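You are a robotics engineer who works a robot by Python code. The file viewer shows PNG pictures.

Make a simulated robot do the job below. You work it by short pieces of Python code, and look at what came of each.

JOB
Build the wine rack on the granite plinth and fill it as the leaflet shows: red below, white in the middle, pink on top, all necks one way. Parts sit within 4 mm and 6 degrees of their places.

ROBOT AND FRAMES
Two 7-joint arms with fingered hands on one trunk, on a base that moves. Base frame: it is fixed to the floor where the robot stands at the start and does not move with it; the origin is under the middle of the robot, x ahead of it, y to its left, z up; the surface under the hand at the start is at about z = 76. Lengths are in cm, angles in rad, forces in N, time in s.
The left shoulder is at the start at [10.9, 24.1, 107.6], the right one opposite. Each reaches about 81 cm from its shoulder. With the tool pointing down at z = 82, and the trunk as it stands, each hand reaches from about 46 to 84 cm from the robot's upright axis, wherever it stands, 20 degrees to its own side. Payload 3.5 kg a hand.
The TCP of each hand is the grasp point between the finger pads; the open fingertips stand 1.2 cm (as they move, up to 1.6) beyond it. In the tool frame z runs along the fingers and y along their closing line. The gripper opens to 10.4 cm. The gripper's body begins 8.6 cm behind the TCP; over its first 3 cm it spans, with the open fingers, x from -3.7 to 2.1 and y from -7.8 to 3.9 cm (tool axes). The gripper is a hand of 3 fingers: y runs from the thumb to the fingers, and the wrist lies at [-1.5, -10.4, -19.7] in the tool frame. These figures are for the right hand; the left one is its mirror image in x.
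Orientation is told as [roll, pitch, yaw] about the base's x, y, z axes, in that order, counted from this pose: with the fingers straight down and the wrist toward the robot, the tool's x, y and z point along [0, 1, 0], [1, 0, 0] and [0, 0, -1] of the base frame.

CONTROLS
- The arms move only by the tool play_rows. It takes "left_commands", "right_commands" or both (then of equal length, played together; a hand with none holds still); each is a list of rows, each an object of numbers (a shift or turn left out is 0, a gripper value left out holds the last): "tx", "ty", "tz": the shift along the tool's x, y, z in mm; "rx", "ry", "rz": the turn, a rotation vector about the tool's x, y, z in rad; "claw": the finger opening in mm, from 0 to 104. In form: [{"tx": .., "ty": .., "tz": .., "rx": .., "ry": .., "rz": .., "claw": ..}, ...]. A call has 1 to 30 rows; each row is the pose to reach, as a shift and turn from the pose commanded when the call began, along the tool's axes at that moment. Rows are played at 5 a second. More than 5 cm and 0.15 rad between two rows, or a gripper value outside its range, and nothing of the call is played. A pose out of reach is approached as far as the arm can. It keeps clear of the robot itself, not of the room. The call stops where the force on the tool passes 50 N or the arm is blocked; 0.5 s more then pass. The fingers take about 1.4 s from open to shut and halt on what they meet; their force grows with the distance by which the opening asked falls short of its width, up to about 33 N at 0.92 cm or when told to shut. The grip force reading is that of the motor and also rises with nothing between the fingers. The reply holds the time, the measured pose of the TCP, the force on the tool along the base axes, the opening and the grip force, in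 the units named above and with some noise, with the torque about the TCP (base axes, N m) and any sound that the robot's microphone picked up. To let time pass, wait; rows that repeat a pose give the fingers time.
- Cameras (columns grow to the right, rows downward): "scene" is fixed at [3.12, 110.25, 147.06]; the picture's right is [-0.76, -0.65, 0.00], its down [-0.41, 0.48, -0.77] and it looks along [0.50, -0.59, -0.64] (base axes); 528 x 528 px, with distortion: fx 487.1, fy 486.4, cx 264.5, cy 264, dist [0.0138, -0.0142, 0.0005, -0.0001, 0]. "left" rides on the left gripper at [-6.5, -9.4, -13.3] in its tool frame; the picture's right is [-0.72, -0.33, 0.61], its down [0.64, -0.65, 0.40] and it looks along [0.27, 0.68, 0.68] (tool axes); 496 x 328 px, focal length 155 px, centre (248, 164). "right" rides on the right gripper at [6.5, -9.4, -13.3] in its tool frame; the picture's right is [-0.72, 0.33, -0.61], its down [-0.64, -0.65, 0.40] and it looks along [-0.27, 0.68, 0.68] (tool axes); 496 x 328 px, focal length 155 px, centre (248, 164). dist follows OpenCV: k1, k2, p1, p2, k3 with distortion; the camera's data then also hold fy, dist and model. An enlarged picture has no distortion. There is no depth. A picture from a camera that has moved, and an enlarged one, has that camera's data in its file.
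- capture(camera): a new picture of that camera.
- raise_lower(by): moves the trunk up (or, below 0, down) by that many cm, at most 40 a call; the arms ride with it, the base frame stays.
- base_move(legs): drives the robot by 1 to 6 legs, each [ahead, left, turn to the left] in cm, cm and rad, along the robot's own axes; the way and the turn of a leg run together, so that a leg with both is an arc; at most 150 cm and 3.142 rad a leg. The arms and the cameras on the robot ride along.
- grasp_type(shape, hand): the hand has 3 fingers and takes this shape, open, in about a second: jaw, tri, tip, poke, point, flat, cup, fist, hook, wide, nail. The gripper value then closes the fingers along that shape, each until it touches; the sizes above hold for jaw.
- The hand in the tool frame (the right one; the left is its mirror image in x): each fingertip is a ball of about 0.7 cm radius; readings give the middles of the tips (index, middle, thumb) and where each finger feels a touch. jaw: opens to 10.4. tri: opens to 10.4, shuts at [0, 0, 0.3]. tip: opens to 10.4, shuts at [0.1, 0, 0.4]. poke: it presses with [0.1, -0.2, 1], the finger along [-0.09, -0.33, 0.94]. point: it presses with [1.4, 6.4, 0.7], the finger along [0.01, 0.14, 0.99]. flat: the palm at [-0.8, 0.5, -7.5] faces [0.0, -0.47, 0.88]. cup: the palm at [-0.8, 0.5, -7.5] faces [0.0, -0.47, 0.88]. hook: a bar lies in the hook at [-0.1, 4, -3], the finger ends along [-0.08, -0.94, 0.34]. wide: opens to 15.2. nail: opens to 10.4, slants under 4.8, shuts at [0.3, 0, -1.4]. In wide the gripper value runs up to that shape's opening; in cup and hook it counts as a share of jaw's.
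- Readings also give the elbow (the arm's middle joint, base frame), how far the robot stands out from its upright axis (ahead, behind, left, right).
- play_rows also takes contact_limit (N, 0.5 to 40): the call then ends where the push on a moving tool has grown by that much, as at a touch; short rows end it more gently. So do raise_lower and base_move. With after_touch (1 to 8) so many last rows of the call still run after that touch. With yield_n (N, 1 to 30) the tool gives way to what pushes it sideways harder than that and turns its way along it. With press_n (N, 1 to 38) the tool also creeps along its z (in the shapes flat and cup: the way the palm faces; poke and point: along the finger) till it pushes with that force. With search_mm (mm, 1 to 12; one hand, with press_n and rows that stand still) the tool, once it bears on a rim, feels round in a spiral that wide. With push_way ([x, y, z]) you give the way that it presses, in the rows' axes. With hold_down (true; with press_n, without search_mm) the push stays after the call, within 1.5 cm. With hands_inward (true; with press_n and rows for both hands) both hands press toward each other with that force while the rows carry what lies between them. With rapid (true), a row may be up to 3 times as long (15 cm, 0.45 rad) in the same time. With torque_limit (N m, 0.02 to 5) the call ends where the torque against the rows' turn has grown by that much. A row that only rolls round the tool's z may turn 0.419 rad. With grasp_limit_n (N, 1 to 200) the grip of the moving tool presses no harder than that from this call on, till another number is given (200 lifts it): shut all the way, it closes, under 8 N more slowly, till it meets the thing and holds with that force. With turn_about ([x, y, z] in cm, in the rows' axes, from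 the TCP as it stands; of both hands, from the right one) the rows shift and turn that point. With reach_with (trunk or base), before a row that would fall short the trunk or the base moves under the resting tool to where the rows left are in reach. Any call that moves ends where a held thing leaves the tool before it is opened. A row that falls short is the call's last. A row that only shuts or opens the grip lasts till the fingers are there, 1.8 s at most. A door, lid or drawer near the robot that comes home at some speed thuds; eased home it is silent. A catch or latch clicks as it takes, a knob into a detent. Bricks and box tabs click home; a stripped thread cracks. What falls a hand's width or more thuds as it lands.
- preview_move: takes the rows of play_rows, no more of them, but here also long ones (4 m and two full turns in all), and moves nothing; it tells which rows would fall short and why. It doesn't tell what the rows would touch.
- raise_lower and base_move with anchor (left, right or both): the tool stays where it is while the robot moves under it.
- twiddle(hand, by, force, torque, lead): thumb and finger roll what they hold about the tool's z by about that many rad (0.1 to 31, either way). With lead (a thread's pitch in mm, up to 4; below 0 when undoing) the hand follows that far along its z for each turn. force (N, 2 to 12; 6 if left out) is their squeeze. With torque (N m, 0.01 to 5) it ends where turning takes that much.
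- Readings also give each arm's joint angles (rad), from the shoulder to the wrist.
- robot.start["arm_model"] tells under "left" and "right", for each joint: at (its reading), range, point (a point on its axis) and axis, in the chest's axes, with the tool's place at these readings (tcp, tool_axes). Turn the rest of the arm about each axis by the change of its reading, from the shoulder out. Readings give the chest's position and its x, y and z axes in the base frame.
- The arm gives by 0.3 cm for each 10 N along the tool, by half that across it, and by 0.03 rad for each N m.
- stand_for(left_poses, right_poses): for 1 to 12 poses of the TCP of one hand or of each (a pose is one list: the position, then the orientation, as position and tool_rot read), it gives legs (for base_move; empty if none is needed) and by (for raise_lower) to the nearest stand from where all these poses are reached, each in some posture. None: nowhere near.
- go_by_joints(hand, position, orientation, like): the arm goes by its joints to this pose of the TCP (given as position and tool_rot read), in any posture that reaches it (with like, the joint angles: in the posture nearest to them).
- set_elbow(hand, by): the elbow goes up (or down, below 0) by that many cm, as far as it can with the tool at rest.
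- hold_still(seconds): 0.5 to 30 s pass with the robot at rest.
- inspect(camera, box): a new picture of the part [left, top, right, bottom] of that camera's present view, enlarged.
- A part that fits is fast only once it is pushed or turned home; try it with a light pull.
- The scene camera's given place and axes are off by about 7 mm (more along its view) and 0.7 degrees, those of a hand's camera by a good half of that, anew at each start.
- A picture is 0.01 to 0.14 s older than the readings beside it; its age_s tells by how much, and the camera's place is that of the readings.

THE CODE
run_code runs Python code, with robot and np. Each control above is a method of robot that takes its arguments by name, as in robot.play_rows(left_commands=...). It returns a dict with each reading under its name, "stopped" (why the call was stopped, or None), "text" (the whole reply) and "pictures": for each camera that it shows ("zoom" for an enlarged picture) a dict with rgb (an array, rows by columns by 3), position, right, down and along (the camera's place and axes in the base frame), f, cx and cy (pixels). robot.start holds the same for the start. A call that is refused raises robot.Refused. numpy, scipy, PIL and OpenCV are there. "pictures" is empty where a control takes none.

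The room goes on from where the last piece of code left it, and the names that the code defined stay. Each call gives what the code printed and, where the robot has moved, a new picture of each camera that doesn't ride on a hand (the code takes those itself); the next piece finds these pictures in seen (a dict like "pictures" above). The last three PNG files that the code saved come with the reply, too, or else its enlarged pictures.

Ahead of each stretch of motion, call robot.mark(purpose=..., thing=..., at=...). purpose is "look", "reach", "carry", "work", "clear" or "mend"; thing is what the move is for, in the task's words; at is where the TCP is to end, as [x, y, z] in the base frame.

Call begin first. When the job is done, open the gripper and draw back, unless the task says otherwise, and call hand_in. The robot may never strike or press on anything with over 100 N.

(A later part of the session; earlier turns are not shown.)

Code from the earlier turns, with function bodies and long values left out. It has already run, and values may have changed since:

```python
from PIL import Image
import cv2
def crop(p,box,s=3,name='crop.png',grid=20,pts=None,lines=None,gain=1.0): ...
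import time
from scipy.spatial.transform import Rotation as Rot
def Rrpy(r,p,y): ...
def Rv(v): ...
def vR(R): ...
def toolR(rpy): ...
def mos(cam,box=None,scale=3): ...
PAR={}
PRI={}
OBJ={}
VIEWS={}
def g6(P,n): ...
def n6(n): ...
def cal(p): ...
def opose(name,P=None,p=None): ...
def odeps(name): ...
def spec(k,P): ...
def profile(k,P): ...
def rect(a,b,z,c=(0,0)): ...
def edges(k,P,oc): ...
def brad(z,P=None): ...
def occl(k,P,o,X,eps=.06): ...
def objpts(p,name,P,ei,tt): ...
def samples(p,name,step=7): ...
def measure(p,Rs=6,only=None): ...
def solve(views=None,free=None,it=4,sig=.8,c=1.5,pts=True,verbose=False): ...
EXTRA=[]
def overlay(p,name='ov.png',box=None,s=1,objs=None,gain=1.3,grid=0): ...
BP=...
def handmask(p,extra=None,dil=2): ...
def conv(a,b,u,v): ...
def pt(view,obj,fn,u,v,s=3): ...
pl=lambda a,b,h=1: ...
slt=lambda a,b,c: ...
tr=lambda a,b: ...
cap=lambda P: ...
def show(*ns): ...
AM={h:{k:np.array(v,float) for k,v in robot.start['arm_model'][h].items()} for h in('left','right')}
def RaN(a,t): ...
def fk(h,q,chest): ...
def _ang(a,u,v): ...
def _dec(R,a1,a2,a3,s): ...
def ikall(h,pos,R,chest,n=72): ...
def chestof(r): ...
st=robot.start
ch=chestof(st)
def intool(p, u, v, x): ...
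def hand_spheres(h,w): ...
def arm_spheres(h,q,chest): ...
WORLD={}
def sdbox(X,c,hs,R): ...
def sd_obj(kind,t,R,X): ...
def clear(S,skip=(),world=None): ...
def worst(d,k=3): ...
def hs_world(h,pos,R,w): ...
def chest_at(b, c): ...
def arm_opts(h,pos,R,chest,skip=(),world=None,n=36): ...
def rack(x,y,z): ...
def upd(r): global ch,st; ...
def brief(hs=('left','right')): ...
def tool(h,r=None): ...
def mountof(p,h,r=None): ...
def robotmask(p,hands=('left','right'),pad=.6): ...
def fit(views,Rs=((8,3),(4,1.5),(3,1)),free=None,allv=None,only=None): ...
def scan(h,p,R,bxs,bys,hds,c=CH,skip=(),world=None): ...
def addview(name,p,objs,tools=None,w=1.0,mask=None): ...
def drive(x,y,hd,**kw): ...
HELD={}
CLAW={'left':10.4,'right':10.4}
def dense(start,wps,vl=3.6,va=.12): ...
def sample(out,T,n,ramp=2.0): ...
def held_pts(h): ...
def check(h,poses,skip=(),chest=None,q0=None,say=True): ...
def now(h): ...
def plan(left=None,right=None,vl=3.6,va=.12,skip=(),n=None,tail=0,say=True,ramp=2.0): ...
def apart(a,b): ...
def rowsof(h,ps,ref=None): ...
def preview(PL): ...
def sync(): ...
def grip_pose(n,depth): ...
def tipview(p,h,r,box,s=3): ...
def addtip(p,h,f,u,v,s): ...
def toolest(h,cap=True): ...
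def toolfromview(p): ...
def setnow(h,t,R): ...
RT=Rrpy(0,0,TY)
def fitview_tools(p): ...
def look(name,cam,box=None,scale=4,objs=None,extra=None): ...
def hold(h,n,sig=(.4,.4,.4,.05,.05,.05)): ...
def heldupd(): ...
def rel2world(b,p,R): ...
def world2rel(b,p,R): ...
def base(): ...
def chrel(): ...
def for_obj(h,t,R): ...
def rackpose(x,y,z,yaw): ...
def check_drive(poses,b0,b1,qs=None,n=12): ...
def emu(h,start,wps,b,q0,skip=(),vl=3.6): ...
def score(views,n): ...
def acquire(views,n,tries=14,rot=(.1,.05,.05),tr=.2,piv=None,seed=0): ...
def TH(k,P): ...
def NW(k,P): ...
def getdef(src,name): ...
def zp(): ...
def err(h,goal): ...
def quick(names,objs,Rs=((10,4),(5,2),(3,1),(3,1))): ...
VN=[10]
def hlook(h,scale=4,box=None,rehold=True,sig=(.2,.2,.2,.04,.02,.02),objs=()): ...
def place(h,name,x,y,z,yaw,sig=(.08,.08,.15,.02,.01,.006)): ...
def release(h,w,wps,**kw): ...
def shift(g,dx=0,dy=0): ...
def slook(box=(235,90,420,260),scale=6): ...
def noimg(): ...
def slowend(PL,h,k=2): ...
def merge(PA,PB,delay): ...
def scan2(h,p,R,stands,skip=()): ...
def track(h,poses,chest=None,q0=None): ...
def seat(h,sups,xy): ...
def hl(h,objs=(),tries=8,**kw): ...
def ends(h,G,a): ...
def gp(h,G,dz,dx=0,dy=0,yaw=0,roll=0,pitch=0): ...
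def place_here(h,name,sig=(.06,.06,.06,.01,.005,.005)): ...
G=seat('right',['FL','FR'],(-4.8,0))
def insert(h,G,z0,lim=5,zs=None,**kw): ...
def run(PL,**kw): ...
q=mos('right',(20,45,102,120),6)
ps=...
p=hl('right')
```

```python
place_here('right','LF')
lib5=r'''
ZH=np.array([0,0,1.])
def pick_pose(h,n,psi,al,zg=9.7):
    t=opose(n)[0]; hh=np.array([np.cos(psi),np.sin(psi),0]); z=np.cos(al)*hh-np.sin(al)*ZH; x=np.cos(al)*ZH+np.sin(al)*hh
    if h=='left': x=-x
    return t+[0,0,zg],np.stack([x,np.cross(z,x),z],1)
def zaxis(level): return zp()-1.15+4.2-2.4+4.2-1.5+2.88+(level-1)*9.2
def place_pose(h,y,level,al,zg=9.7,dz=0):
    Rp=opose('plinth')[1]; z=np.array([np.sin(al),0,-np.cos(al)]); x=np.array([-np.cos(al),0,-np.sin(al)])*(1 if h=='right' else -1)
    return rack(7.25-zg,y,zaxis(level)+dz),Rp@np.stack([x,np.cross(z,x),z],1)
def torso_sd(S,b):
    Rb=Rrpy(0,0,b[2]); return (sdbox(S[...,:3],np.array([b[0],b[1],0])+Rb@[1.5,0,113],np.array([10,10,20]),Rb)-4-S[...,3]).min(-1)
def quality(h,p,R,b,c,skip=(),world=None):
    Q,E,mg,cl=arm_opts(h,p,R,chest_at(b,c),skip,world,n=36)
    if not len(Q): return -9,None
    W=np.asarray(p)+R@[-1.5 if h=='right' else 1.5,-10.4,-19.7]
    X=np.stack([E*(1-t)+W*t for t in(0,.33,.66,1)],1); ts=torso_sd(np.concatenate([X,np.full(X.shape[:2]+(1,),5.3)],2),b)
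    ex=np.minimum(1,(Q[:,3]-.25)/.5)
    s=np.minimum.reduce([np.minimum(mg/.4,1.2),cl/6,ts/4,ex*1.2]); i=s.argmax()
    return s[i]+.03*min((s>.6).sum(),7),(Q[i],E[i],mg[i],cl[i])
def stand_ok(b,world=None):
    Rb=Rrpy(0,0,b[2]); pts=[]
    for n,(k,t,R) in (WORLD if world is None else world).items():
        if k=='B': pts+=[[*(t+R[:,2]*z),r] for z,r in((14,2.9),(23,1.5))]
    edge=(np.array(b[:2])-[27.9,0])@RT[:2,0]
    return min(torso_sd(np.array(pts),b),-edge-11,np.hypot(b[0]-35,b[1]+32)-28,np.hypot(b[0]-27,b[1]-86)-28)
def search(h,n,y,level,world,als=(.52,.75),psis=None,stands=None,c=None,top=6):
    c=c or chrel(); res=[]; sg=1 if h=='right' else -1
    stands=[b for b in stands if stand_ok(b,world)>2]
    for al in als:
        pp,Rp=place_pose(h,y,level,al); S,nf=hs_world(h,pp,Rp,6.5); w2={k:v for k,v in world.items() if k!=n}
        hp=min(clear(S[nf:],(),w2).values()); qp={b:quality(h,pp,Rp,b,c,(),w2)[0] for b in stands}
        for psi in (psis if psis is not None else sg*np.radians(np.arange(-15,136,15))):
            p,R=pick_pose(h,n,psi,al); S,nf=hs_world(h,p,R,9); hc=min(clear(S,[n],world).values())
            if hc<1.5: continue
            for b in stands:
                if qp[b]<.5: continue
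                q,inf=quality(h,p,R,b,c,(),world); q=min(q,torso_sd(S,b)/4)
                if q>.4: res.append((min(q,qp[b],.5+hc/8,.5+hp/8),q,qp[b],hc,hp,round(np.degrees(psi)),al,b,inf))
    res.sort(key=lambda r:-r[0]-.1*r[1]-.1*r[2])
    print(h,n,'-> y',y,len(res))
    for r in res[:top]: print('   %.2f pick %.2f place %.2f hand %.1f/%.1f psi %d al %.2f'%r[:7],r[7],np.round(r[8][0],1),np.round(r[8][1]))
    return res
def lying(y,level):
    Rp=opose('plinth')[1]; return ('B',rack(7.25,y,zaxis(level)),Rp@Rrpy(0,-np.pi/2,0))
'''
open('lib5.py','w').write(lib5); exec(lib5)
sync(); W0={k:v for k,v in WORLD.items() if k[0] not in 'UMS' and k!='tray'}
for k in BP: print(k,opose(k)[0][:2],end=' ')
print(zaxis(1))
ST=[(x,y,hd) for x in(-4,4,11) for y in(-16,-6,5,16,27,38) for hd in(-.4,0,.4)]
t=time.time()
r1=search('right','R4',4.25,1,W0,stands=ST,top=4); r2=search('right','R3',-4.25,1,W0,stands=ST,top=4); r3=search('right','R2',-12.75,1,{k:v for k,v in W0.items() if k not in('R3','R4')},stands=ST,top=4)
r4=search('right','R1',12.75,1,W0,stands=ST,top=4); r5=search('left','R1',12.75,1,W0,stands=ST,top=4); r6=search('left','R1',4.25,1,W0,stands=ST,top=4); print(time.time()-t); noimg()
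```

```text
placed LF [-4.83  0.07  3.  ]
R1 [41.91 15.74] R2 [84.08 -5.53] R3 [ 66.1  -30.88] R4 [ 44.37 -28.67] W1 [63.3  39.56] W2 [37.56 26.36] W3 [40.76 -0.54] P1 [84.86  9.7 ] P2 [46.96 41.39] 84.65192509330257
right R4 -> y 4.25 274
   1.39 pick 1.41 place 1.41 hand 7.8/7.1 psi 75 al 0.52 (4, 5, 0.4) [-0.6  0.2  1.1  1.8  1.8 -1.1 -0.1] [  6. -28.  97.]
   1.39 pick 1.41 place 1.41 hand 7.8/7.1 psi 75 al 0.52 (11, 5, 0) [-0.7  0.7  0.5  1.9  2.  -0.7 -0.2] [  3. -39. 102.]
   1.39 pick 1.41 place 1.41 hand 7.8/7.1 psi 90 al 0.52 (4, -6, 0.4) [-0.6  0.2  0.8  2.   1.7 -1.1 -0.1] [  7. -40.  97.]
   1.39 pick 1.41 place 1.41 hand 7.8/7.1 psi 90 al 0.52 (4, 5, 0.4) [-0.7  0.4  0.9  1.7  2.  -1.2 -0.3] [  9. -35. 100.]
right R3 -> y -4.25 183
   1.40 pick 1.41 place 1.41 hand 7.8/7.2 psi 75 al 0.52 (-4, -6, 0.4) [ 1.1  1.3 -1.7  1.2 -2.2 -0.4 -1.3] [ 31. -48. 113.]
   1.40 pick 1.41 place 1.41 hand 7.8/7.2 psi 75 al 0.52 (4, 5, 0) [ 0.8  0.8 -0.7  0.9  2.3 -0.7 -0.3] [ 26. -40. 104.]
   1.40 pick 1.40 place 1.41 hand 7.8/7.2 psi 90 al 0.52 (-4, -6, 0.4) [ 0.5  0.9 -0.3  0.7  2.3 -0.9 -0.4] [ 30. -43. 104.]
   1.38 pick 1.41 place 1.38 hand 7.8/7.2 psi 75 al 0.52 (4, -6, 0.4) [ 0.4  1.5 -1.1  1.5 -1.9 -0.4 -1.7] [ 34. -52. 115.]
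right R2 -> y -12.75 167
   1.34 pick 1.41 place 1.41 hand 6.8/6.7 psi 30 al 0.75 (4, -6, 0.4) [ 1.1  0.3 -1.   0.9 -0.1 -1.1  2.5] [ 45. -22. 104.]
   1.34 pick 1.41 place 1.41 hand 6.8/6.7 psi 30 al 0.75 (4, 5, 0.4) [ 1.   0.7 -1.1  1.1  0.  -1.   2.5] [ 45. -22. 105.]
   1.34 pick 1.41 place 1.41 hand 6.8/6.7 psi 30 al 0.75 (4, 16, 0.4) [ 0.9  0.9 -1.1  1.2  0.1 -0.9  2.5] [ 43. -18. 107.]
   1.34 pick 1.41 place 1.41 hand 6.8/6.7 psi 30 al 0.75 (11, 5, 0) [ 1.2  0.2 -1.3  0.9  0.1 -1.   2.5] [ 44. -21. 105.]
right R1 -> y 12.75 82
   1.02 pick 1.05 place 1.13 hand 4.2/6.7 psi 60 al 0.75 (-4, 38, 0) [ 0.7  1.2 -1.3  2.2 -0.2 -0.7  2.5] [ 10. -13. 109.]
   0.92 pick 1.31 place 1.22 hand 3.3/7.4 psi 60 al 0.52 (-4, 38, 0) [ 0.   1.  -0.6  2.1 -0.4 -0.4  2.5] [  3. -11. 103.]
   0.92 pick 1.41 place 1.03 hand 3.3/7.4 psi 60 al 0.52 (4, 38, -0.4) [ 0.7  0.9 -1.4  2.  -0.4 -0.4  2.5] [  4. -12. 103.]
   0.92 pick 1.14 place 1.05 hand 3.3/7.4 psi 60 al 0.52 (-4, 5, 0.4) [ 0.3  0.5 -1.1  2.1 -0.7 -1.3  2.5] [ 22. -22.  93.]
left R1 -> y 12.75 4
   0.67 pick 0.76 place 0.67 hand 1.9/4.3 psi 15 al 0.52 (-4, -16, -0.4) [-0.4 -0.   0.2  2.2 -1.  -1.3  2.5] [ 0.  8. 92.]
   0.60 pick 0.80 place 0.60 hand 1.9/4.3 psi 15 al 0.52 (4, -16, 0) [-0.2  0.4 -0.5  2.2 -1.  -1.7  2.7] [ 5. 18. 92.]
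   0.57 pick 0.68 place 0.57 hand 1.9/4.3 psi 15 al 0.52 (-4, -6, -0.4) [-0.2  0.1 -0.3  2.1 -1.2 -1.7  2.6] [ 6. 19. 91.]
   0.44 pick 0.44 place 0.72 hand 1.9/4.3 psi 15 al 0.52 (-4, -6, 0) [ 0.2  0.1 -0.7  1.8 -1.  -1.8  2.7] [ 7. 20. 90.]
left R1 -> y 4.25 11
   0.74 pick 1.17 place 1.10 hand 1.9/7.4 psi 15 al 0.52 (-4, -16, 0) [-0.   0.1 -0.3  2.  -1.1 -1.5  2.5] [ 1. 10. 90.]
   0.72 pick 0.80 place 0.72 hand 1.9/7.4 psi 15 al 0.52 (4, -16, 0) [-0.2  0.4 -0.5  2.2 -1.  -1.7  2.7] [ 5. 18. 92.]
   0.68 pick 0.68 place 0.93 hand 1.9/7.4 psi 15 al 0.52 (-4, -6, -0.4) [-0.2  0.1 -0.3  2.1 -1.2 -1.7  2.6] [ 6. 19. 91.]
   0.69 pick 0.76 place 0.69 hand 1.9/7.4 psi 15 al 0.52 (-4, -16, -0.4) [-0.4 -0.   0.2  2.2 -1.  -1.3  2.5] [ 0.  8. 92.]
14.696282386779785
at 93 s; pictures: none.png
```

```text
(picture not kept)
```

```python
ST2=[(11.4,4.8,0)]+[(x,y,hd) for x in(5,11) for y in(5,16,27) for hd in(-.3,0,.3)]
PS=np.radians(np.arange(-15,211,15))
r4=search('right','R1',12.75,1,W0,als=(.35,.52,.75),psis=PS,stands=ST2,top=5)
r4=search('right','R1',12.75,1,W0,als=(.35,.52,.75),psis=PS,stands=ST2[:1],top=3)
r4=search('right','R1',4.25,1,W0,als=(.35,.52,.75),psis=PS,stands=ST2[:1],top=3)
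r5=search('left','R1',12.75,1,W0,als=(.35,.52,.75),psis=-PS,stands=ST2,top=3)
for n,y,drop in(('R4',4.25,['R1']),('R3',-4.25,['R1','R4']),('R2',-12.75,['R1','R3','R4'])):
    search('right',n,y,1,{k:v for k,v in W0.items() if k not in drop},als=(.35,.52,.75),psis=PS,stands=ST2[:1],top=4)
```

```text
right R1 -> y 12.75 142
   0.91 pick 1.09 place 1.21 hand 3.3/6.7 psi 165 al 0.75 (11, 5, 0.3) [ 1.3  0.6 -1.8  1.8  2.2 -0.5 -0.2] [ 52. -24. 110.]
   0.87 pick 1.17 place 1.35 hand 3.0/7.4 psi 180 al 0.52 (11, 16, 0.3) [ 1.1  0.8 -1.6  1.6  2.4 -1.1 -0.6] [ 49. -17. 107.]
   0.91 pick 0.98 place 1.18 hand 3.3/6.7 psi 165 al 0.75 (11, 16, 0.3) [ 1.3  1.  -1.8  1.9  2.3 -0.6 -0.5] [ 48. -22. 112.]
   0.87 pick 1.07 place 1.41 hand 3.0/7.4 psi 180 al 0.52 (11, 5, 0.3) [ 1.2  0.4 -1.7  1.4  2.5 -1.  -0.6] [ 51. -19. 106.]
   0.87 pick 1.29 place 1.21 hand 3.0/6.7 psi 180 al 0.75 (11, 5, 0.3) [ 1.3  0.5 -1.7  1.6  2.3 -0.8 -0.4] [ 52. -20. 109.]
right R1 -> y 12.75 10
   0.83 pick 0.85 place 0.83 hand 3.0/7.4 psi 180 al 0.52 (11.4, 4.8, 0) [ 1.2 -0.  -1.7  0.9  2.4 -1.3 -0.6] [ 44. -15. 105.]
   0.65 pick 1.07 place 0.65 hand 3.0/6.7 psi 180 al 0.75 (11.4, 4.8, 0) [ 1.4  0.  -1.9  1.2  2.5 -1.  -0.6] [ 47. -18. 110.]
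   0.65 pick 0.89 place 0.65 hand 3.3/6.7 psi 165 al 0.75 (11.4, 4.8, 0) [ 1.4  0.2 -2.   1.5  2.5 -0.6 -0.5] [ 47. -22. 111.]
right R1 -> y 4.25 10
   0.85 pick 0.85 place 1.35 hand 3.0/7.1 psi 180 al 0.52 (11.4, 4.8, 0) [ 1.2 -0.  -1.7  0.9  2.4 -1.3 -0.6] [ 44. -15. 105.]
   0.72 pick 1.07 place 0.72 hand 3.0/5.0 psi 180 al 0.75 (11.4, 4.8, 0) [ 1.4  0.  -1.9  1.2  2.5 -1.  -0.6] [ 47. -18. 110.]
   0.72 pick 0.89 place 0.72 hand 3.3/5.0 psi 165 al 0.75 (11.4, 4.8, 0) [ 1.4  0.2 -2.   1.5  2.5 -0.6 -0.5] [ 47. -22. 111.]
left R1 -> y 12.75 8
   0.63 pick 0.91 place 0.63 hand 2.6/2.9 psi -210 al 0.35 (11, 5, -0.3) [ 1.3  0.6 -1.9  1.3  2.5 -1.6 -0.9] [ 51.  34. 108.]
   0.64 pick 0.64 place 0.69 hand 2.6/2.9 psi -195 al 0.35 (5, 5, -0.3) [ 1.2  0.6 -1.8  1.   2.6 -1.7 -0.9] [ 45.  34. 108.]
   0.63 pick 0.63 place 0.63 hand 2.6/2.9 psi -195 al 0.35 (11, 5, -0.3) [ 1.3  0.8 -1.9  1.4  2.6 -1.5 -0.9] [ 50.  38. 109.]
right R4 -> y 4.25 31
   1.41 pick 1.41 place 1.41 hand 7.7/8.0 psi 60 al 0.35 (11.4, 4.8, 0) [ 0.3  1.5 -1.5  2.  -1.7 -0.9 -2.2] [ 19. -49. 117.]
   1.41 pick 1.41 place 1.41 hand 7.7/8.0 psi 75 al 0.35 (11.4, 4.8, 0) [ 0.8  1.5 -1.9  1.8 -2.1 -0.8 -1.8] [ 20. -49. 117.]
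   1.41 pick 1.41 place 1.41 hand 7.7/8.0 psi 90 al 0.35 (11.4, 4.8, 0) [-0.5  0.8  0.3  1.7  2.4 -1.  -0.5] [  9. -42. 102.]
   1.39 pick 1.41 place 1.41 hand 7.8/7.1 psi 75 al 0.52 (11.4, 4.8, 0) [-0.6  0.5  0.5  2.   1.9 -0.8 -0.1] [  3. -36. 100.]
right R3 -> y -4.25 25
   1.41 pick 1.41 place 1.41 hand 7.7/8.0 psi 15 al 0.35 (11.4, 4.8, 0) [-0.   0.4 -0.1  1.8 -0.7 -0.7  2.4] [ 17. -29.  92.]
   1.41 pick 1.41 place 1.41 hand 7.7/8.0 psi 30 al 0.35 (11.4, 4.8, 0) [-0.   0.6 -0.1  1.8 -0.4 -0.4  2.4] [ 17. -36.  95.]
   1.41 pick 1.41 place 1.41 hand 7.7/8.0 psi 45 al 0.35 (11.4, 4.8, 0) [ 1.2  1.2 -2.   1.7 -1.  -0.7 -2.4] [ 30. -46. 113.]
   1.41 pick 1.41 place 1.41 hand 7.7/8.0 psi 60 al 0.35 (11.4, 4.8, 0) [ 1.2  1.2 -2.   1.5 -1.7 -0.6 -1.8] [ 30. -46. 113.]
right R2 -> y -12.75 14
   1.34 pick 1.41 place 1.41 hand 6.8/6.7 psi 30 al 0.75 (11.4, 4.8, 0) [ 1.1  0.1 -1.2  0.9 -0.1 -1.   2.4] [ 44. -21. 104.]
   1.28 pick 1.41 place 1.41 hand 6.2/6.7 psi 45 al 0.75 (11.4, 4.8, 0) [ 1.2  0.3 -1.5  1.   0.2 -0.8  2.4] [ 45. -25. 107.]
   1.18 pick 1.41 place 1.41 hand 5.4/6.7 psi 60 al 0.75 (11.4, 4.8, 0) [ 1.4  0.3 -1.8  1.   0.4 -0.4  2.4] [ 46. -27. 110.]
   1.16 pick 1.41 place 1.41 hand 5.3/7.4 psi 60 al 0.52 (11.4, 4.8, 0) [ 1.1  0.4 -1.2  0.9  0.1 -0.2  2.3] [ 42. -27. 104.]
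at 93 s; pictures: none, as the robot has not moved
```

```python
def chain(h,segs,q0=None,start=None,world_drop=None):
    """emulate segments one after the other; segs: (wps,skip,held or None)"""
    s=start or (*now(h)[:2],CLAW[h]); q=np.array(st[h+'_joint angles']) if q0 is None else q0; allp=[]; Wk=dict(WORLD); Hk=dict(HELD)
    for wps,skip,held in segs:
        if held: n=held; k,t,R=WORLD.pop(n) if n in WORLD else (None,None,None)
        if held and k: HELD[h]=(n,k,s[1].T@(t-s[0]),s[1].T@R)
        if not held: HELD.pop(h,None)
        d=dense(s,wps,3.6,.125); ps=sample(*d,int(np.ceil(d[1][-1]+1.6))); r,qs=check(h,ps,skip,None,q); good=[x for x in qs if x]
        dq=np.abs(np.diff(np.array([q]+[x[0] for x in good]),axis=0)).max(); S=np.array([np.r_[hs_world(h,p_,R_,6)[0],arm_spheres(h,x[0],ch)[5:]] for (p_,R_,_),x in zip(ps,qs) if x])
        print('   max joint step %.2f'%dq,'torso %.1f'%torso_sd(S,base()).min(),'min|q6| %.2f'%min(abs(x[0][5]) for x in good),'min elbow z %.0f'%min(x[1][2] for x in good))
        q=good[-1][0]; s=ps[-1]; allp+=ps
    WORLD.clear();WORLD.update(Wk);HELD.clear();HELD.update(Hk)
    if start is None:
        idx=np.linspace(0,len(allp)-1,min(30,len(allp))).round().astype(int); preview({h:[allp[i] for i in idx]})
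    return s,q
h='right'; t0,R0_=now(h)[:2]; CLAW[h]=3.0
pg,Rg=pick_pose(h,'R1',np.radians(176),.55); pp,Rp=place_pose(h,12.75,1,.55)
Rmid=Rg@Rv(vR(Rg.T@Rp)*.5)
A_=[(t0+[0,0,7],R0_,3.5,5),(np.array([60,12,96]),toolR([0,0,.9]),6,8),(pg-Rg[:,2]*9,Rg,8.4,5),(pg,Rg,8.4)]
B_=[(pg+[1,0,5],Rg,0,4),(np.array([54,20,95]),Rmid,0,10),(pp+[0,0,7],Rp,0,4),(pp,Rp,0)]
chain(h,[(A_,['R1'],None),(B_,[],'R1')]); noimg()
```

```text
right 21 rows | fingers LF 0.6@0 W2 3.4@20 plinth 3.6@0 | hand R1 3.1@20 LF 6.4@20 W3 7.1@20 | arm R4 4.7@20 W3 5.7@0 R1 5.9@0
   unreachable [] min margin 0.34 end q [ 1.04  0.02 -1.38  1.02  2.09 -1.29 -0.45] elbow [ 42.23 -17.29 102.1 ]
   max joint step 0.19 torso 13.3 min|q6| 0.91 min elbow z 102
right 20 rows | fingers LF 0.9@19 FL 1.8@19 W2 4.5@0 | hand LF 6.8@0 W3 7.1@0 FL 9.2@19 | held LB -1.5@19 LF -1.5@19 table -0.3@0 | arm R4 4.3@3 W3 5.5@19 LF 7.4@0
   unreachable [] min margin 0.29 end q [ 1.31 -0.11 -1.67  1.17  0.85 -0.61 -0.28] elbow [ 45.37 -13.47 108.59]
   max joint step 0.17 torso 13.4 min|q6| 0.61 min elbow z 102
   preview: ['every row is in reach']
at 93 s; pictures: scene, none.png
```

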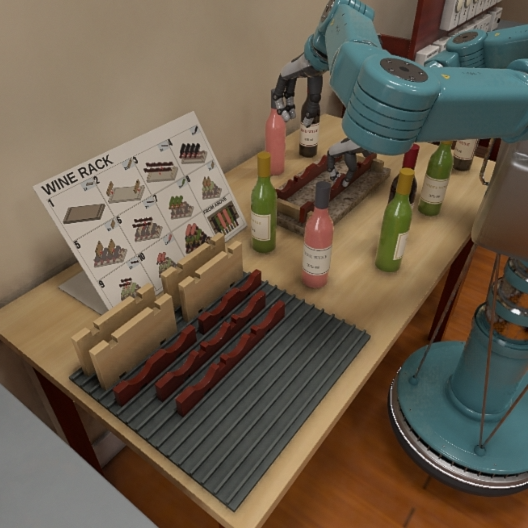

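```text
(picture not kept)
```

```python
PL=release(h,3.0,A_,vl=3.6,va=.125,ramp=2.5,skip=['R1'])
PL[h]+=[PL[h][-1],(pg,Rg,0.)]
robot.mark(purpose='reach',thing='red wine bottle',at=pg.tolist())
run(PL,grasp_limit_n=200); brief([h]); print(st[h+'_fingertips'],st.get(h+'_touch'))
setnow(h,*toolest(h)); hold(h,'R1'); heldupd()
HM_bottle=np.array([(496,160),(455,158),(440,142),(400,136),(346,122),(309,119),(288,127),(255,146),(238,165),(236,182),(250,190),(240,205),(215,222),(208,240),(218,252),(250,252),(279,243),(330,215),(340,238),(360,262),(400,292),(424,300),(424,328),(496,328)],float)
HM=HM_bottle
p=hl(h,scale=3); overlay(p,'o1.png',s=.75);
```

```text
right 21 rows | fingers LF 0.6@0 plinth 3.4@0 W2 3.4@20 | hand R1 3.1@20 LF 6.4@20 W3 7.1@20 | arm R4 4.7@20 W3 5.6@0 R1 5.9@0
   unreachable [] min margin 0.34 end q [ 1.04  0.02 -1.38  1.02  2.09 -1.29 -0.45] elbow [ 42.23 -17.29 102.1 ]
   hands apart 16.8
t 102.0 stopped None base [11.41, 4.79, -0.003] chest [16.15, 4.63, 120.43] pitch 0.129
right [42.03, 15.7, 85.54] [1.02, -0.006, 1.498] F [-0.6, -2.0, 0.7] M [-0.02, -0.02, -0.01] w 4.66 33.3 q [ 1.09  0.03 -1.48  1.01  2.2  -1.24 -0.5 ] elb [42.9, -17.64, 102.99]
[[0.56, 3.24, 0.46], [-1.2, 3.37, 0.41], [-0.04, -3.23, 0.24]] [[0.62, 3.06, 0.3], [-1.03, 3.01, 0.41], [-0.01, -2.78, 0.32]]
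right R1h29 base [-7.95 -0.01  5.05] axis [ 0.85  0.01 -0.52]
Rv38 R1h30 score 0.79 t [-7.95  0.04  4.96] x [-0.525  0.072 -0.848] z [ 0.851  0.008 -0.526]
  view corr [-0.5  0.1 -0.1  0.2 -0.   2.3]
at 102 s; pictures: scene, o1.png
```

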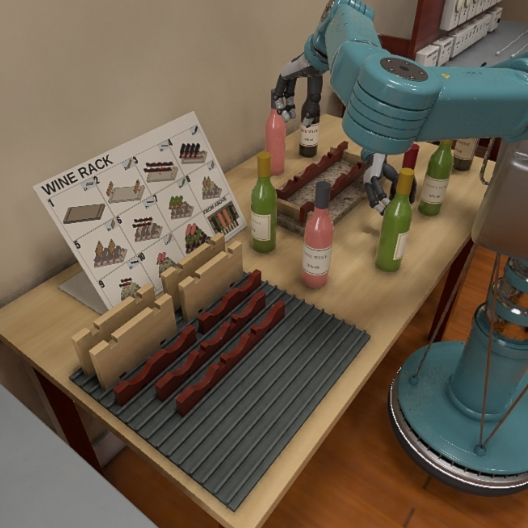

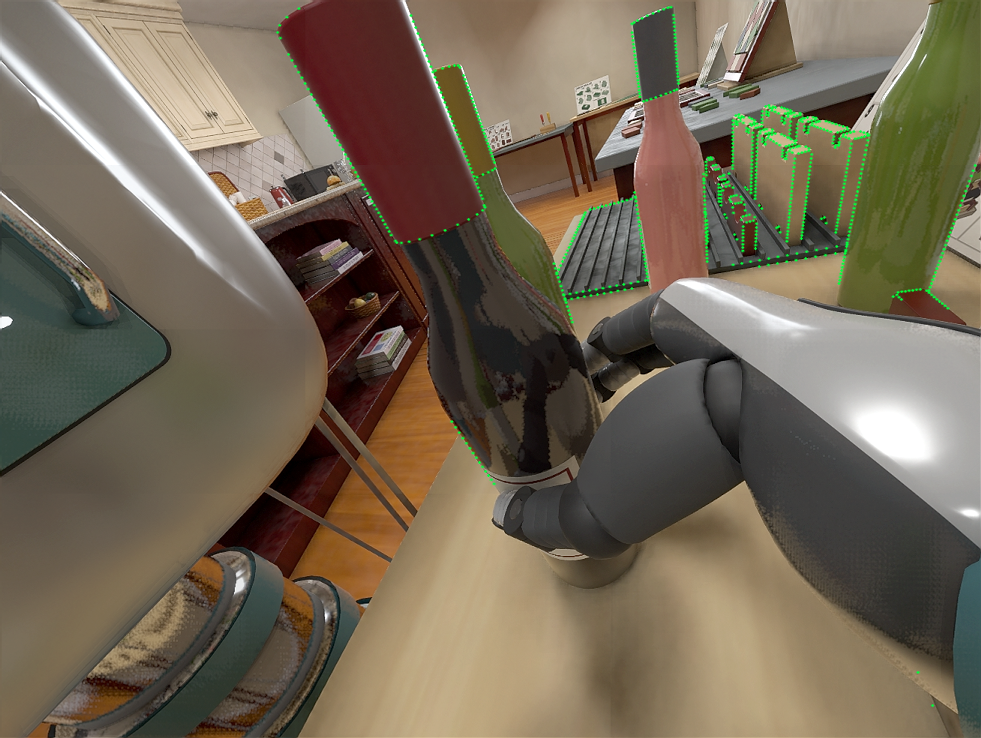

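```python
def bottle_goal(h,y,level,dz=0):
    """tool pose that lays the held bottle in its cradle, closing line level"""
    _,_,th,Rh=HELD[h]; a=Rh[:,2]; Rp=opose('plinth')[1]
    yt=np.array([0,1.,0]); yt=yt-a*(a@yt); yt/=np.linalg.norm(yt)
    A=np.stack([a,yt,np.cross(a,yt)],1); yw=Rp[:,1]*(1 if h=='right' else -1); B=np.stack([-Rp[:,0],yw,np.cross(-Rp[:,0],yw)],1)
    R=B@A.T; return rack(7.25,y,zaxis(level)+dz)-R@th,R
def bottle_now(h):
    t,R=now(h)[:2]; _,_,th,Rh=HELD[h]; tp,Rp=opose('plinth'); b=Rp.T@(t+R@th-tp); a=Rp.T@R@Rh[:,2]
    print('  bottle base',b,'axis z',round(b[2]+PAR['zt'],2),'dir',np.round(a,3),'at rails',[np.round(b+a*(x-b[0])/a[0],2)[1:] for x in(4.8,-4.8)])
t0,R0_=now(h)[:2]; pp,Rp=bottle_goal(h,12.75,1); Rmid=R0_@Rv(vR(R0_.T@Rp)*.5)
PL=plan(right=[(t0+[1,0,5],R0_,0,4),(np.array([54,20,94.5]),Rmid,0)],vl=3,va=.11,tail=2)
robot.mark(purpose='carry',thing='red wine bottle',at=pp.tolist())
run(PL); brief([h]); print(st[h+'_fingertips'],st.get(h+'_touch')); print([l for l in st['text'].split('\n') if 'mean' in l])
p=hl(h,scale=3); overlay(p,'o1.png',s=.6);
```

```text
right 12 rows | fingers W2 4.7@0 table 8.6@0 W3 8.8@0 | hand LF 7.2@0 W3 7.3@0 plinth 10.4@0 | held table 0.5@0 LF 3.2@7 plinth 5.8@5 | arm R4 4.5@0 W3 7.3@0 LF 7.8@0
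   unreachable [] min margin 0.37 end q [ 1.47 -0.03 -1.47  1.19  1.8  -1.04 -0.44] elbow [ 47.29 -15.92 113.49]
   hands apart 10.6
t 104.4 stopped None base [11.41, 4.79, -0.003] chest [16.31, 4.67, 120.17] pitch 0.132
right [53.94, 20.19, 94.2] [0.237, -0.027, 1.57] F [-0.8, -1.0, -6.4] M [0.0, -0.01, 0.02] w 4.42 33.1 q [ 1.5  -0.03 -1.52  1.19  1.85 -1.01 -0.44] elb [47.4, -15.98, 114.08]
[[0.56, 3.24, 0.46], [-1.2, 3.37, 0.41], [-0.04, -3.23, 0.24]] [[0.59, 2.89, 0.3], [-1.08, 2.92, 0.43], [-0.03, -2.77, 0.35]]
['left_mean force: [0.09, 0.17, 0.2]', 'right_mean force: [0.41, 0.03, -6.39]']
Rv39 R1h31 score 0.19 t [-7.86 -0.02  4.95] x [-0.536  0.091 -0.84 ] z [ 0.844  0.035 -0.535]
  view corr [ 0.5 -0.  -0.5 -0.3 -0.4 -0.6]
at 104 s; pictures: scene, o1.png
```

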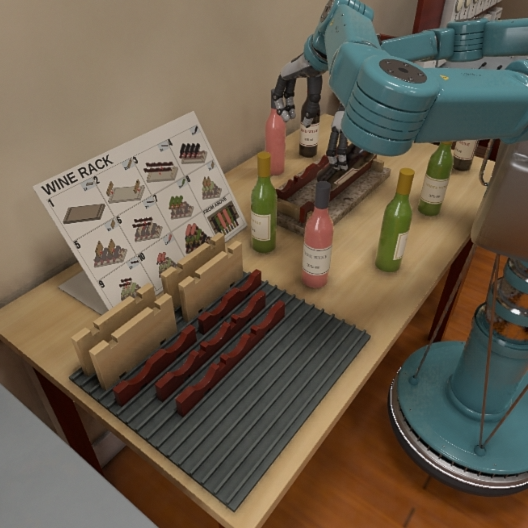

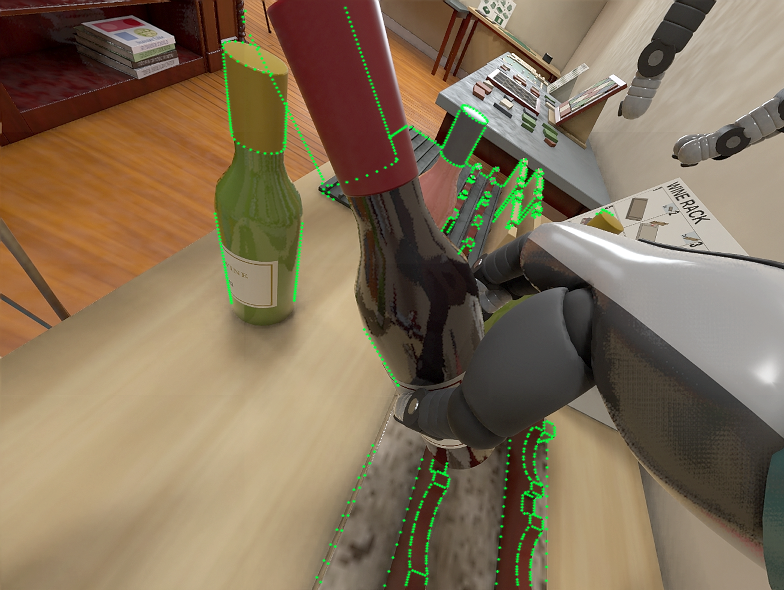

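```python
def acquire(views,n,tries=14,rot=(.1,.05,.05),tr=.2,piv=None,seed=0,good=.76):
    rng=np.random.default_rng(seed); v0=g6(PAR,n); best=None; fr=lambda d:d.startswith(n+'.')
    keep={v:VIEWS[v]['meas'] for v in views}; ex=list(EXTRA); EXTRA.clear(); on=np.array([PRI[x][1]>0 for x in n6(n)])
    for v in views: VIEWS[v]['meas']={}
    piv=(np.zeros(3) if OBJ[n]['parent'] in AM else v0[:3]) if piv is None else piv
    sch=((45,14),(26,8),(14,4),(7,2),(3,1)) if OBJ[n]['kind']=='B' else ((26,8),(14,4),(7,2),(3,1))
    for k in range(tries):
        D=Rv(rng.normal(size=3)*rot*(k>0)*on[3:]); t=piv+D@(v0[:3]-piv)+rng.normal(size=3)*tr*(k>0)*on[:3]
        for x,val in zip(n6(n),[*t,*Rot.from_matrix(D@Rrpy(*v0[3:])).as_euler('xyz')]): PAR[x]=float(val)
        for R_,c in sch[k%2:]:
            for v in views: measure(VIEWS[v],R_,[n])
            if any(n in VIEWS[v]['meas'] for v in views): solve(views=views,free=fr,it=2,c=c,pts=False)
        s=score(views,n)
        if best is None or s>best[0]: best=(s,g6(PAR,n))
        if s>good: break
    for x,val in zip(n6(n),best[1]): PAR[x]=float(val)
    for v in views: VIEWS[v]['meas']=keep[v]
    EXTRA.extend(ex); print('acquired',n,'score %.2f'%best[0],'tries',k+1)
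n=HELD[h][0]
for i in range(6): PRI[n+'.%d'%i]=(PRI[n+'.%d'%i][0],.6 if i<3 else .1)
acquire([p['name']],n,tries=40,rot=(.05,.08,.05),tr=.2); quick([p['name']],[n],Rs=((4,1.5),(3,1))); heldupd(); setnow(h,*toolfromview(p)); bottle_now(h)
overlay(p,'o1.png',s=.6);
```

```text
acquired R1h31 score 0.70 tries 40
fit R1h31 0.70
right R1h31 base [-7.62 -0.39  5.35] axis [ 0.8   0.03 -0.6 ]
  bottle base [-5.44  9.78 11.13] axis z 87.24 dir [-0.64  0.05  0.77] at rails [array([ 8.96, -1.21]), array([ 9.73, 10.36])]
at 104 s; pictures: o1.png
```

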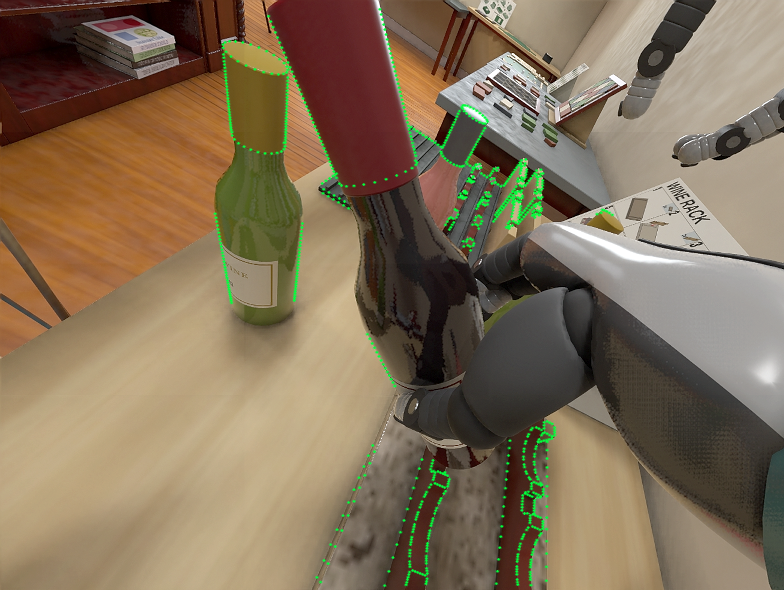

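```python
_edges=edges
def edges(k,P,oc):
    E=_edges(k,P,oc)
    if k=='B':
        an=np.linspace(0,2*np.pi,25); r=P['br']-.13; q=np.stack([r*np.cos(an),r*np.sin(an),0*an+.13],1); E=np.concatenate([E,np.stack([q[:-1],q[1:]],1)])
    return E
pp,Rp=bottle_goal(h,12.75,1)
PL=plan(right=[(pp+[-1.5,-.5,8],Rp@Rv(vR(Rp.T@now(h)[1])*.12),0,4),(pp+[0,0,3.5],Rp,0)],vl=3,va=.11,tail=1)
run(PL); brief([h])
def blook(h,other=True,scene=False):
    import io,contextlib
    o='left' if h=='right' else 'right'
    hold(h,HELD[h][0],sig=(.5,.5,.5,.1,.1,.1)); n=HELD[h][0]; V=[]
    for c in [h]+([o] if other else []):
        VN[0]+=1; V.append(look(c[0].upper()+'v%d'%VN[0],c,None,3))
    if scene: V.append(slook((235,70,420,260),4))
    names=[v['name'] for v in V]
    with contextlib.redirect_stdout(io.StringIO()):
        for v in V:
            if v['cam']!='scene':
                v['objs'].remove(n); quick([v['name']],[],Rs=((8,3),(4,1.5),(3,1))); v['objs'].append(n)
        setnow(h,*toolfromview(V[0]))
        for v in V[1:]: v['tools'][h]=now(h)[:2]
        acquire(names,n,tries=24,rot=(.04,.06,.04),tr=.15,good=.74); quick(names,[n],Rs=((4,1.5),(3,1))); heldupd()
    _,k,t,R=HELD[h]; print(names,n,'score',[round(score([x],n),2) for x in names],'base',t,'axis',np.round(R[:,2],3)); bottle_now(h)
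    return V
V=blook(h); Image.fromarray(np.concatenate([overlay(v,None,s=.5) for v in V],1)).save('o1.png')
```

```text
right 11 rows | fingers LF 3.6@9 FL 5.1@9 LB 6.4@9 | hand LF 10.2@9 W1 11.6@9 W3 11.8@9 | held LF 2.0@9 LB 2.0@9 FL 4.7@9 | arm W3 7.5@9 R4 11.8@9 W2 16.0@9
   unreachable [] min margin 0.32 end q [ 1.44 -0.08 -1.76  1.29  0.77 -0.59 -0.11] elbow [ 46.78 -14.31 111.56]
   hands apart 9.2
t 107.0 stopped None base [11.41, 4.79, -0.003] chest [16.36, 4.69, 120.16] pitch 0.131
right [63.37, 23.2, 88.03] [-0.643, 0.002, 1.668] F [0.2, -0.2, -7.9] M [-0.02, 0.0, 0.0] w 4.42 33.4 q [ 1.33 -0.07 -1.62  1.29  0.74 -0.67 -0.26] elb [46.0, -14.68, 108.88]
['Rv40', 'Lv41'] R1h32 score [np.float64(0.38), np.float64(0.63)] base [-7.49 -0.08  5.89] axis [ 0.79  0.01 -0.62]
  bottle base [ 7.49 13.08 11.68] axis z 87.78 dir [-1.   -0.02  0.03] at rails [array([13.02, 11.75]), array([12.83, 11.98])]
at 107 s; pictures: scene, o1.png
```

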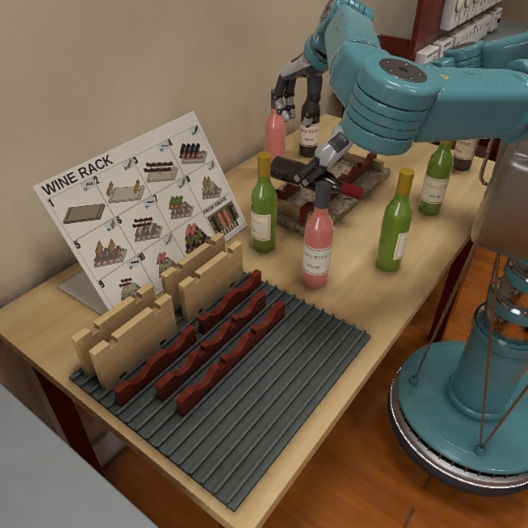

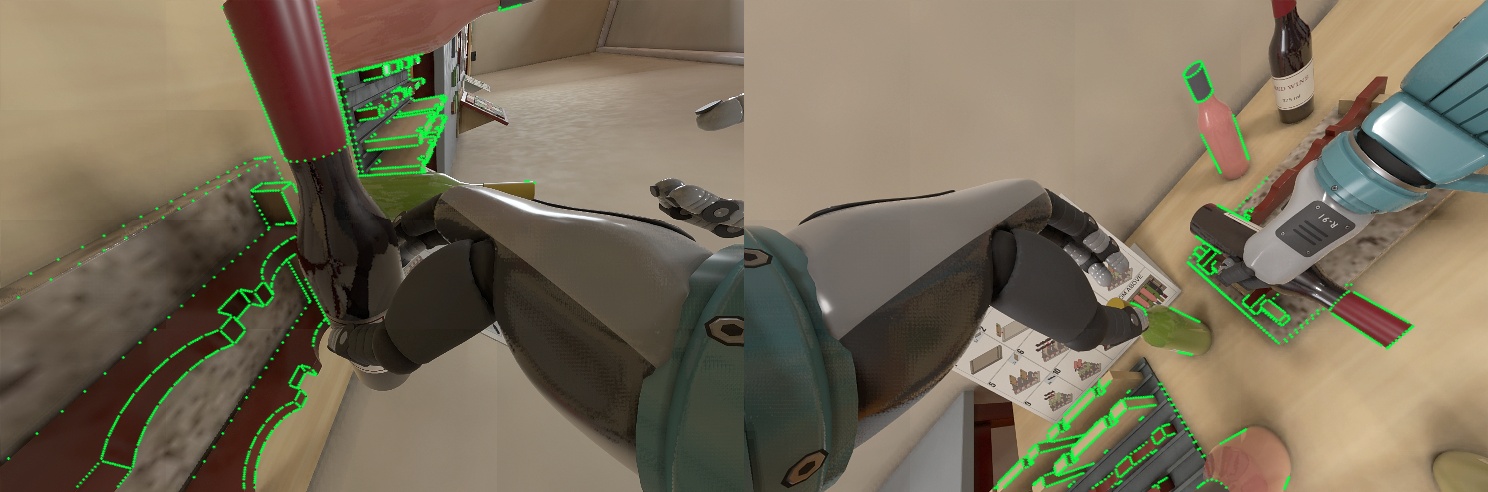

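```python
def edges(k,P,oc):
    E=_edges(k,P,oc)
    if k=='B':
        an=np.linspace(0,2*np.pi,25); r=P['br']-.01; q=np.stack([r*np.cos(an),r*np.sin(an),0*an+.3],1); E=np.concatenate([E,np.stack([q[:-1],q[1:]],1)])
    return E
def lay(h,y,level,z0,lim=6):
    zs=list(np.arange(z0-.4,.3,-.5))+[.15,-.1,-.3,-.45]; a=now(h); g=bottle_goal(h,y,level,z0); ps=[]
    for i,z in enumerate(zs):
        p_,R_=bottle_goal(h,y,level,z); f=max(0,1-(i+1)/3); ps.append((p_+(a[0]-g[0])*[1,1,0]*f,R_@Rv(vR(R_.T@a[1])*f),0))
    r=run({h:ps},contact_limit=lim); print(h,st[h+'_position'],'F',st[h+'_contact_force'],'M',st[h+'_moment'],'t',st['clock'])
lay(h,12.75,1,3.1)
V=blook(h); Image.fromarray(np.concatenate([overlay(v,None,s=.5) for v in V],1)).save('o1.png')
```

```text
STOPPED stopped in row 9 (right hand): the force on the tool changed by as much as was asked; the commanded pose now l
right [62.94, 22.99, 84.62] F [0.8, 0.4, -3.6] M [-0.03, 0.02, -0.08] t 109.5
['Rv42', 'Lv43'] R1h33 score [np.float64(0.37), np.float64(0.64)] base [-7.58  0.08  5.91] axis [ 0.79  0.   -0.62]
  bottle base [ 7.24 12.88  8.66] axis z 84.76 dir [-1.   -0.01  0.  ] at rails [array([12.85,  8.66]), array([12.76,  8.68])]
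at 109 s; pictures: scene, o1.png
```

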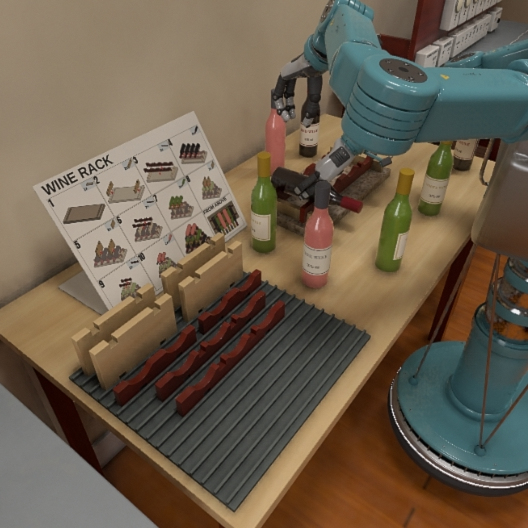

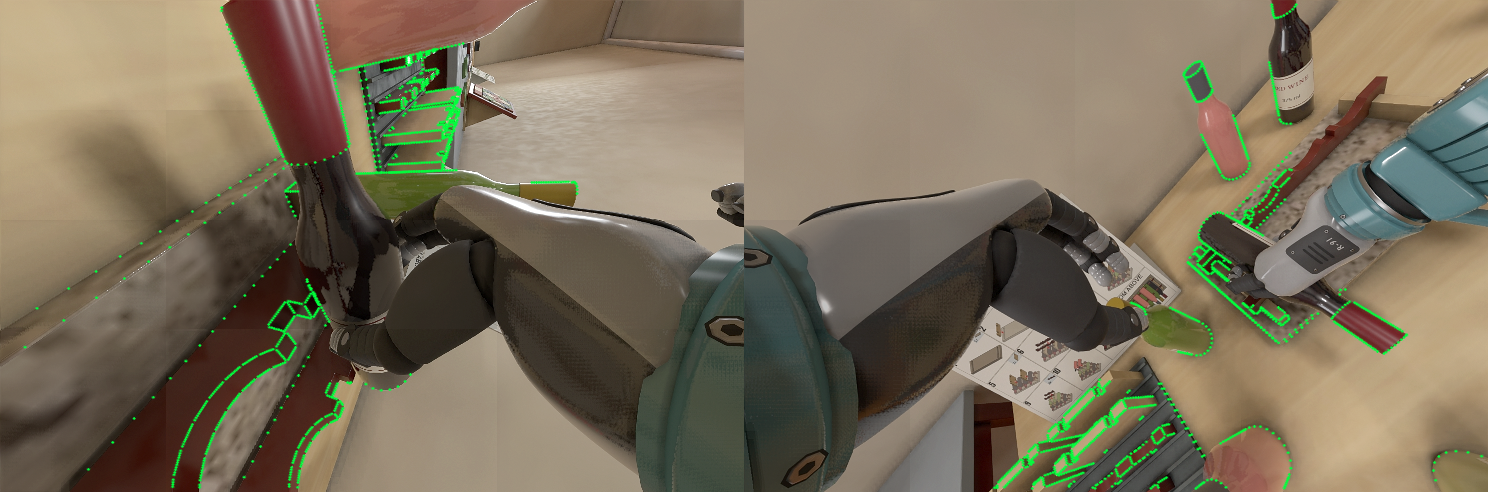

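```python
place_here(h,'B1',sig=(.3,.1,.1,.02,.02,.02))
def slerp(A,B,t): return A@Rv(vR(A.T@B)*t)
def bottle_paths(h,n,psi,al,y,level,zc=105,zt_=None,back=5,via=None,w=8.4,via2=None,start=None):
    t0,R0_=start or now(h)[:2]; pg,Rg=pick_pose(h,n,np.radians(psi),al); pp,Rp=place_pose(h,y,level,al+.1,dz=.3); hh=Rg[:,2]*[1,1,0]; hh/=np.linalg.norm(hh)
    top=pg-hh*back; top[2]=zc
    A=[(t0+[0,0,7],R0_,7,5)]+[(np.array(v[:3],float),slerp(R0_,Rg,v[3]),7.5,10) for v in (via or [])]+[(top,slerp(R0_,Rg,.93),w,8),(pg-hh*2+[0,0,3],Rg,w,3),(pg,Rg,w)]
    B=[(pg+[0,0,zt_ or 7],Rg,0,5)]+[(np.array(v[:3],float),slerp(Rg,Rp,v[3]),0,10) for v in (via2 or [])]+[(pp+[0,0,9],slerp(Rg,Rp,.92),0,5),(pp+[0,0,3.5],Rp,0)]
    return A,B,pg,Rg
CLAW[h]=7.0
for psi in (80,105,130):
    print('R4',psi); A_,B_,pg,Rg=bottle_paths(h,'R4',psi,.45,4.25,1,via=[(56,-8,105,.5)],via2=[(55,-16,97,.5)]); chain(h,[(A_,['R4'],None),(B_,[],'R4')])
for psi in (70,90):
    print('R3',psi); A_,B_,pg,Rg=bottle_paths(h,'R3',psi,.45,4.25,1,via=[(62,-8,103,.5)],via2=[(65,-12,96,.5)]); chain(h,[(A_,['R3'],None),(B_,[],'R3')])
noimg()
```

```text
placed B1 [ 7.24 12.88  8.66]
R4 80
right 26 rows | fingers B1 0.6@0 LF 2.0@0 FL 3.3@0 | hand R4 3.5@25 B1 3.9@0 W3 4.4@5 | arm R4 3.0@5 W3 4.6@0 table 12.8@25
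   unreachable [] min margin -0.00 end q [ 1.57  1.61 -2.54  1.86  0.82  0.68  1.43] elbow [ 18.13 -49.58 117.5 ]
   max joint step 1.67 torso 14.8 min|q6| 0.27 min elbow z 101
right 25 rows | fingers B1 2.2@24 LF 4.1@24 LB 6.9@24 | hand W3 5.5@19 B1 8.6@24 table 10.9@0 | held table -0.2@0 LF 2.0@24 LB 3.0@24 | arm W3 10.0@24 table 13.3@0 R3 14.3@14
   unreachable [] min margin 0.08 end q [ 2.   -0.14 -2.48  1.53 -0.05 -0.21  1.53] elbow [ 47.12 -13.61 126.53]
   max joint step 0.49 torso 16.1 min|q6| 0.04 min elbow z 118
   preview: ['right hand would fall short: row 15, 16, 17, 18, 20, 21, 22, 23, 24, 25, 26, 27, 28, 29, 30 (row 15: joint 2, 3 at its end (1 is at the shoulder); short by 2.6 cm and 0.017 rad; another posture of the arm reaches the last pose; with reach_with the robot looks for a place from which the rows are in reach)']
R4 105
right 25 rows | fingers B1 0.6@0 LF 2.0@0 FL 3.3@0 | hand R4 3.5@24 B1 3.9@0 W3 5.6@5 | arm W3 4.6@0 R4 5.1@5 B1 13.8@0
   unreachable [] min margin 0.01 end q [-0.31  1.04  0.06  1.56  2.42 -1.09 -0.56] elbow [ 14.07 -45.5  105.1 ]
   max joint step 2.68 torso 14.8 min|q6| 0.68 min elbow z 105
right 24 rows | fingers B1 2.2@23 LF 4.1@23 LB 6.9@23 | hand W3 6.6@19 B1 8.6@23 R3 9.4@9 | held table -0.2@0 LF 2.0@23 LB 3.0@23 | arm W3 5.9@23 R3 12.0@13 table 15.1@0
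   unreachable [] min margin 0.38 end q [ 1.02  0.13 -1.14  1.53  0.74 -0.98 -0.64] elbow [ 42.27 -20.76 101.66]
   max joint step 0.16 torso 15.3 min|q6| 0.92 min elbow z 102
   preview: ['right hand would fall short: row 14, 15, 16, 17, 18, 19, 20, 21 (row 14: joint 3, 5 at its end (1 is at the shoulder); short by 6.0 cm and 0.052 rad; another posture of the arm reaches the last pose; with reach_with the robot looks for a place from which the rows are in reach)']
R4 130
right 25 rows | fingers B1 0.6@0 LF 2.0@0 FL 3.3@0 | hand R4 3.5@24 B1 3.9@0 W3 6.8@5 | arm W3 4.6@0 R4 6.1@5 B1 13.8@0
   unreachable [] min margin 0.20 end q [ 0.49  1.17 -0.84  1.25  2.56 -1.41 -0.79] elbow [ 24.57 -46.33 107.66]
   max joint step 0.15 torso 14.8 min|q6| 0.68 min elbow z 107
right 23 rows | fingers B1 2.2@22 LF 4.1@22 LB 6.9@22 | hand R3 7.2@10 W3 7.8@18 B1 8.6@22 | held table -0.2@0 LF 2.0@22 LB 3.0@22 | arm W3 6.8@22 R3 9.7@10 table 15.6@0
   unreachable [] min margin 0.31 end q [ 1.1   0.16 -1.26  1.53  0.79 -0.91 -0.55] elbow [ 43.57 -21.66 103.61]
   max joint step 0.13 torso 16.9 min|q6| 0.91 min elbow z 104
   preview: ['every row is in reach']
R3 70
right 26 rows | fingers B1 0.6@0 LF 2.0@0 FL 3.3@0 | hand R3 3.5@25 B1 3.9@0 W3 5.3@6 | arm R4 2.4@5 W3 4.6@0 table 13.1@25
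   unreachable [] min margin 0.18 end q [ 0.34  1.   -0.5   1.36  2.47 -0.43 -0.29] elbow [ 23.96 -44.03 103.29]
   max joint step 0.25 torso 14.8 min|q6| 0.34 min elbow z 103
right 25 rows | fingers B1 2.2@24 LF 4.1@24 LB 6.9@24 | hand R4 4.9@11 W3 6.8@20 B1 8.6@24 | held table -0.2@0 LF 2.0@24 LB 3.0@24 | arm R4 0.4@19 W3 8.1@24 table 13.5@0
   unreachable [] min margin 0.37 end q [ 1.24  0.19 -1.44  1.53  0.84 -0.8  -0.41] elbow [ 45.29 -22.49 106.85]
   max joint step 0.14 torso 18.8 min|q6| 0.33 min elbow z 104
   preview: ['every row is in reach']
R3 90
right 25 rows | fingers B1 0.6@0 LF 2.0@0 FL 3.3@0 | hand R3 3.5@24 B1 3.9@0 W3 6.3@5 | arm R4 4.4@5 W3 4.6@0 R3 12.8@13
   unreachable [] min margin 0.32 end q [ 0.71  0.88 -0.71  0.87  2.5  -1.   -0.49] elbow [ 31.03 -41.61 103.86]
   max joint step 0.18 torso 14.8 min|q6| 0.63 min elbow z 104
right 24 rows | fingers B1 2.2@23 LF 4.1@23 LB 6.9@23 | hand W3 7.6@20 R4 8.2@10 B1 8.6@23 | held table -0.2@0 LF 2.0@23 LB 3.0@23 | arm R4 2.7@19 W3 8.2@23 table 15.7@0
   unreachable [] min margin 0.37 end q [ 1.27  0.19 -1.47  1.53  0.85 -0.78 -0.39] elbow [ 45.55 -22.56 107.42]
   max joint step 0.14 torso 19.0 min|q6| 0.69 min elbow z 104
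   preview: ['every row is in reach']
at 109 s; pictures: scene, none.png
```

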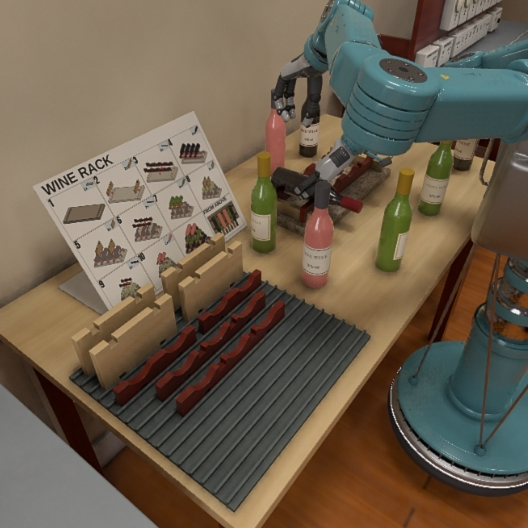

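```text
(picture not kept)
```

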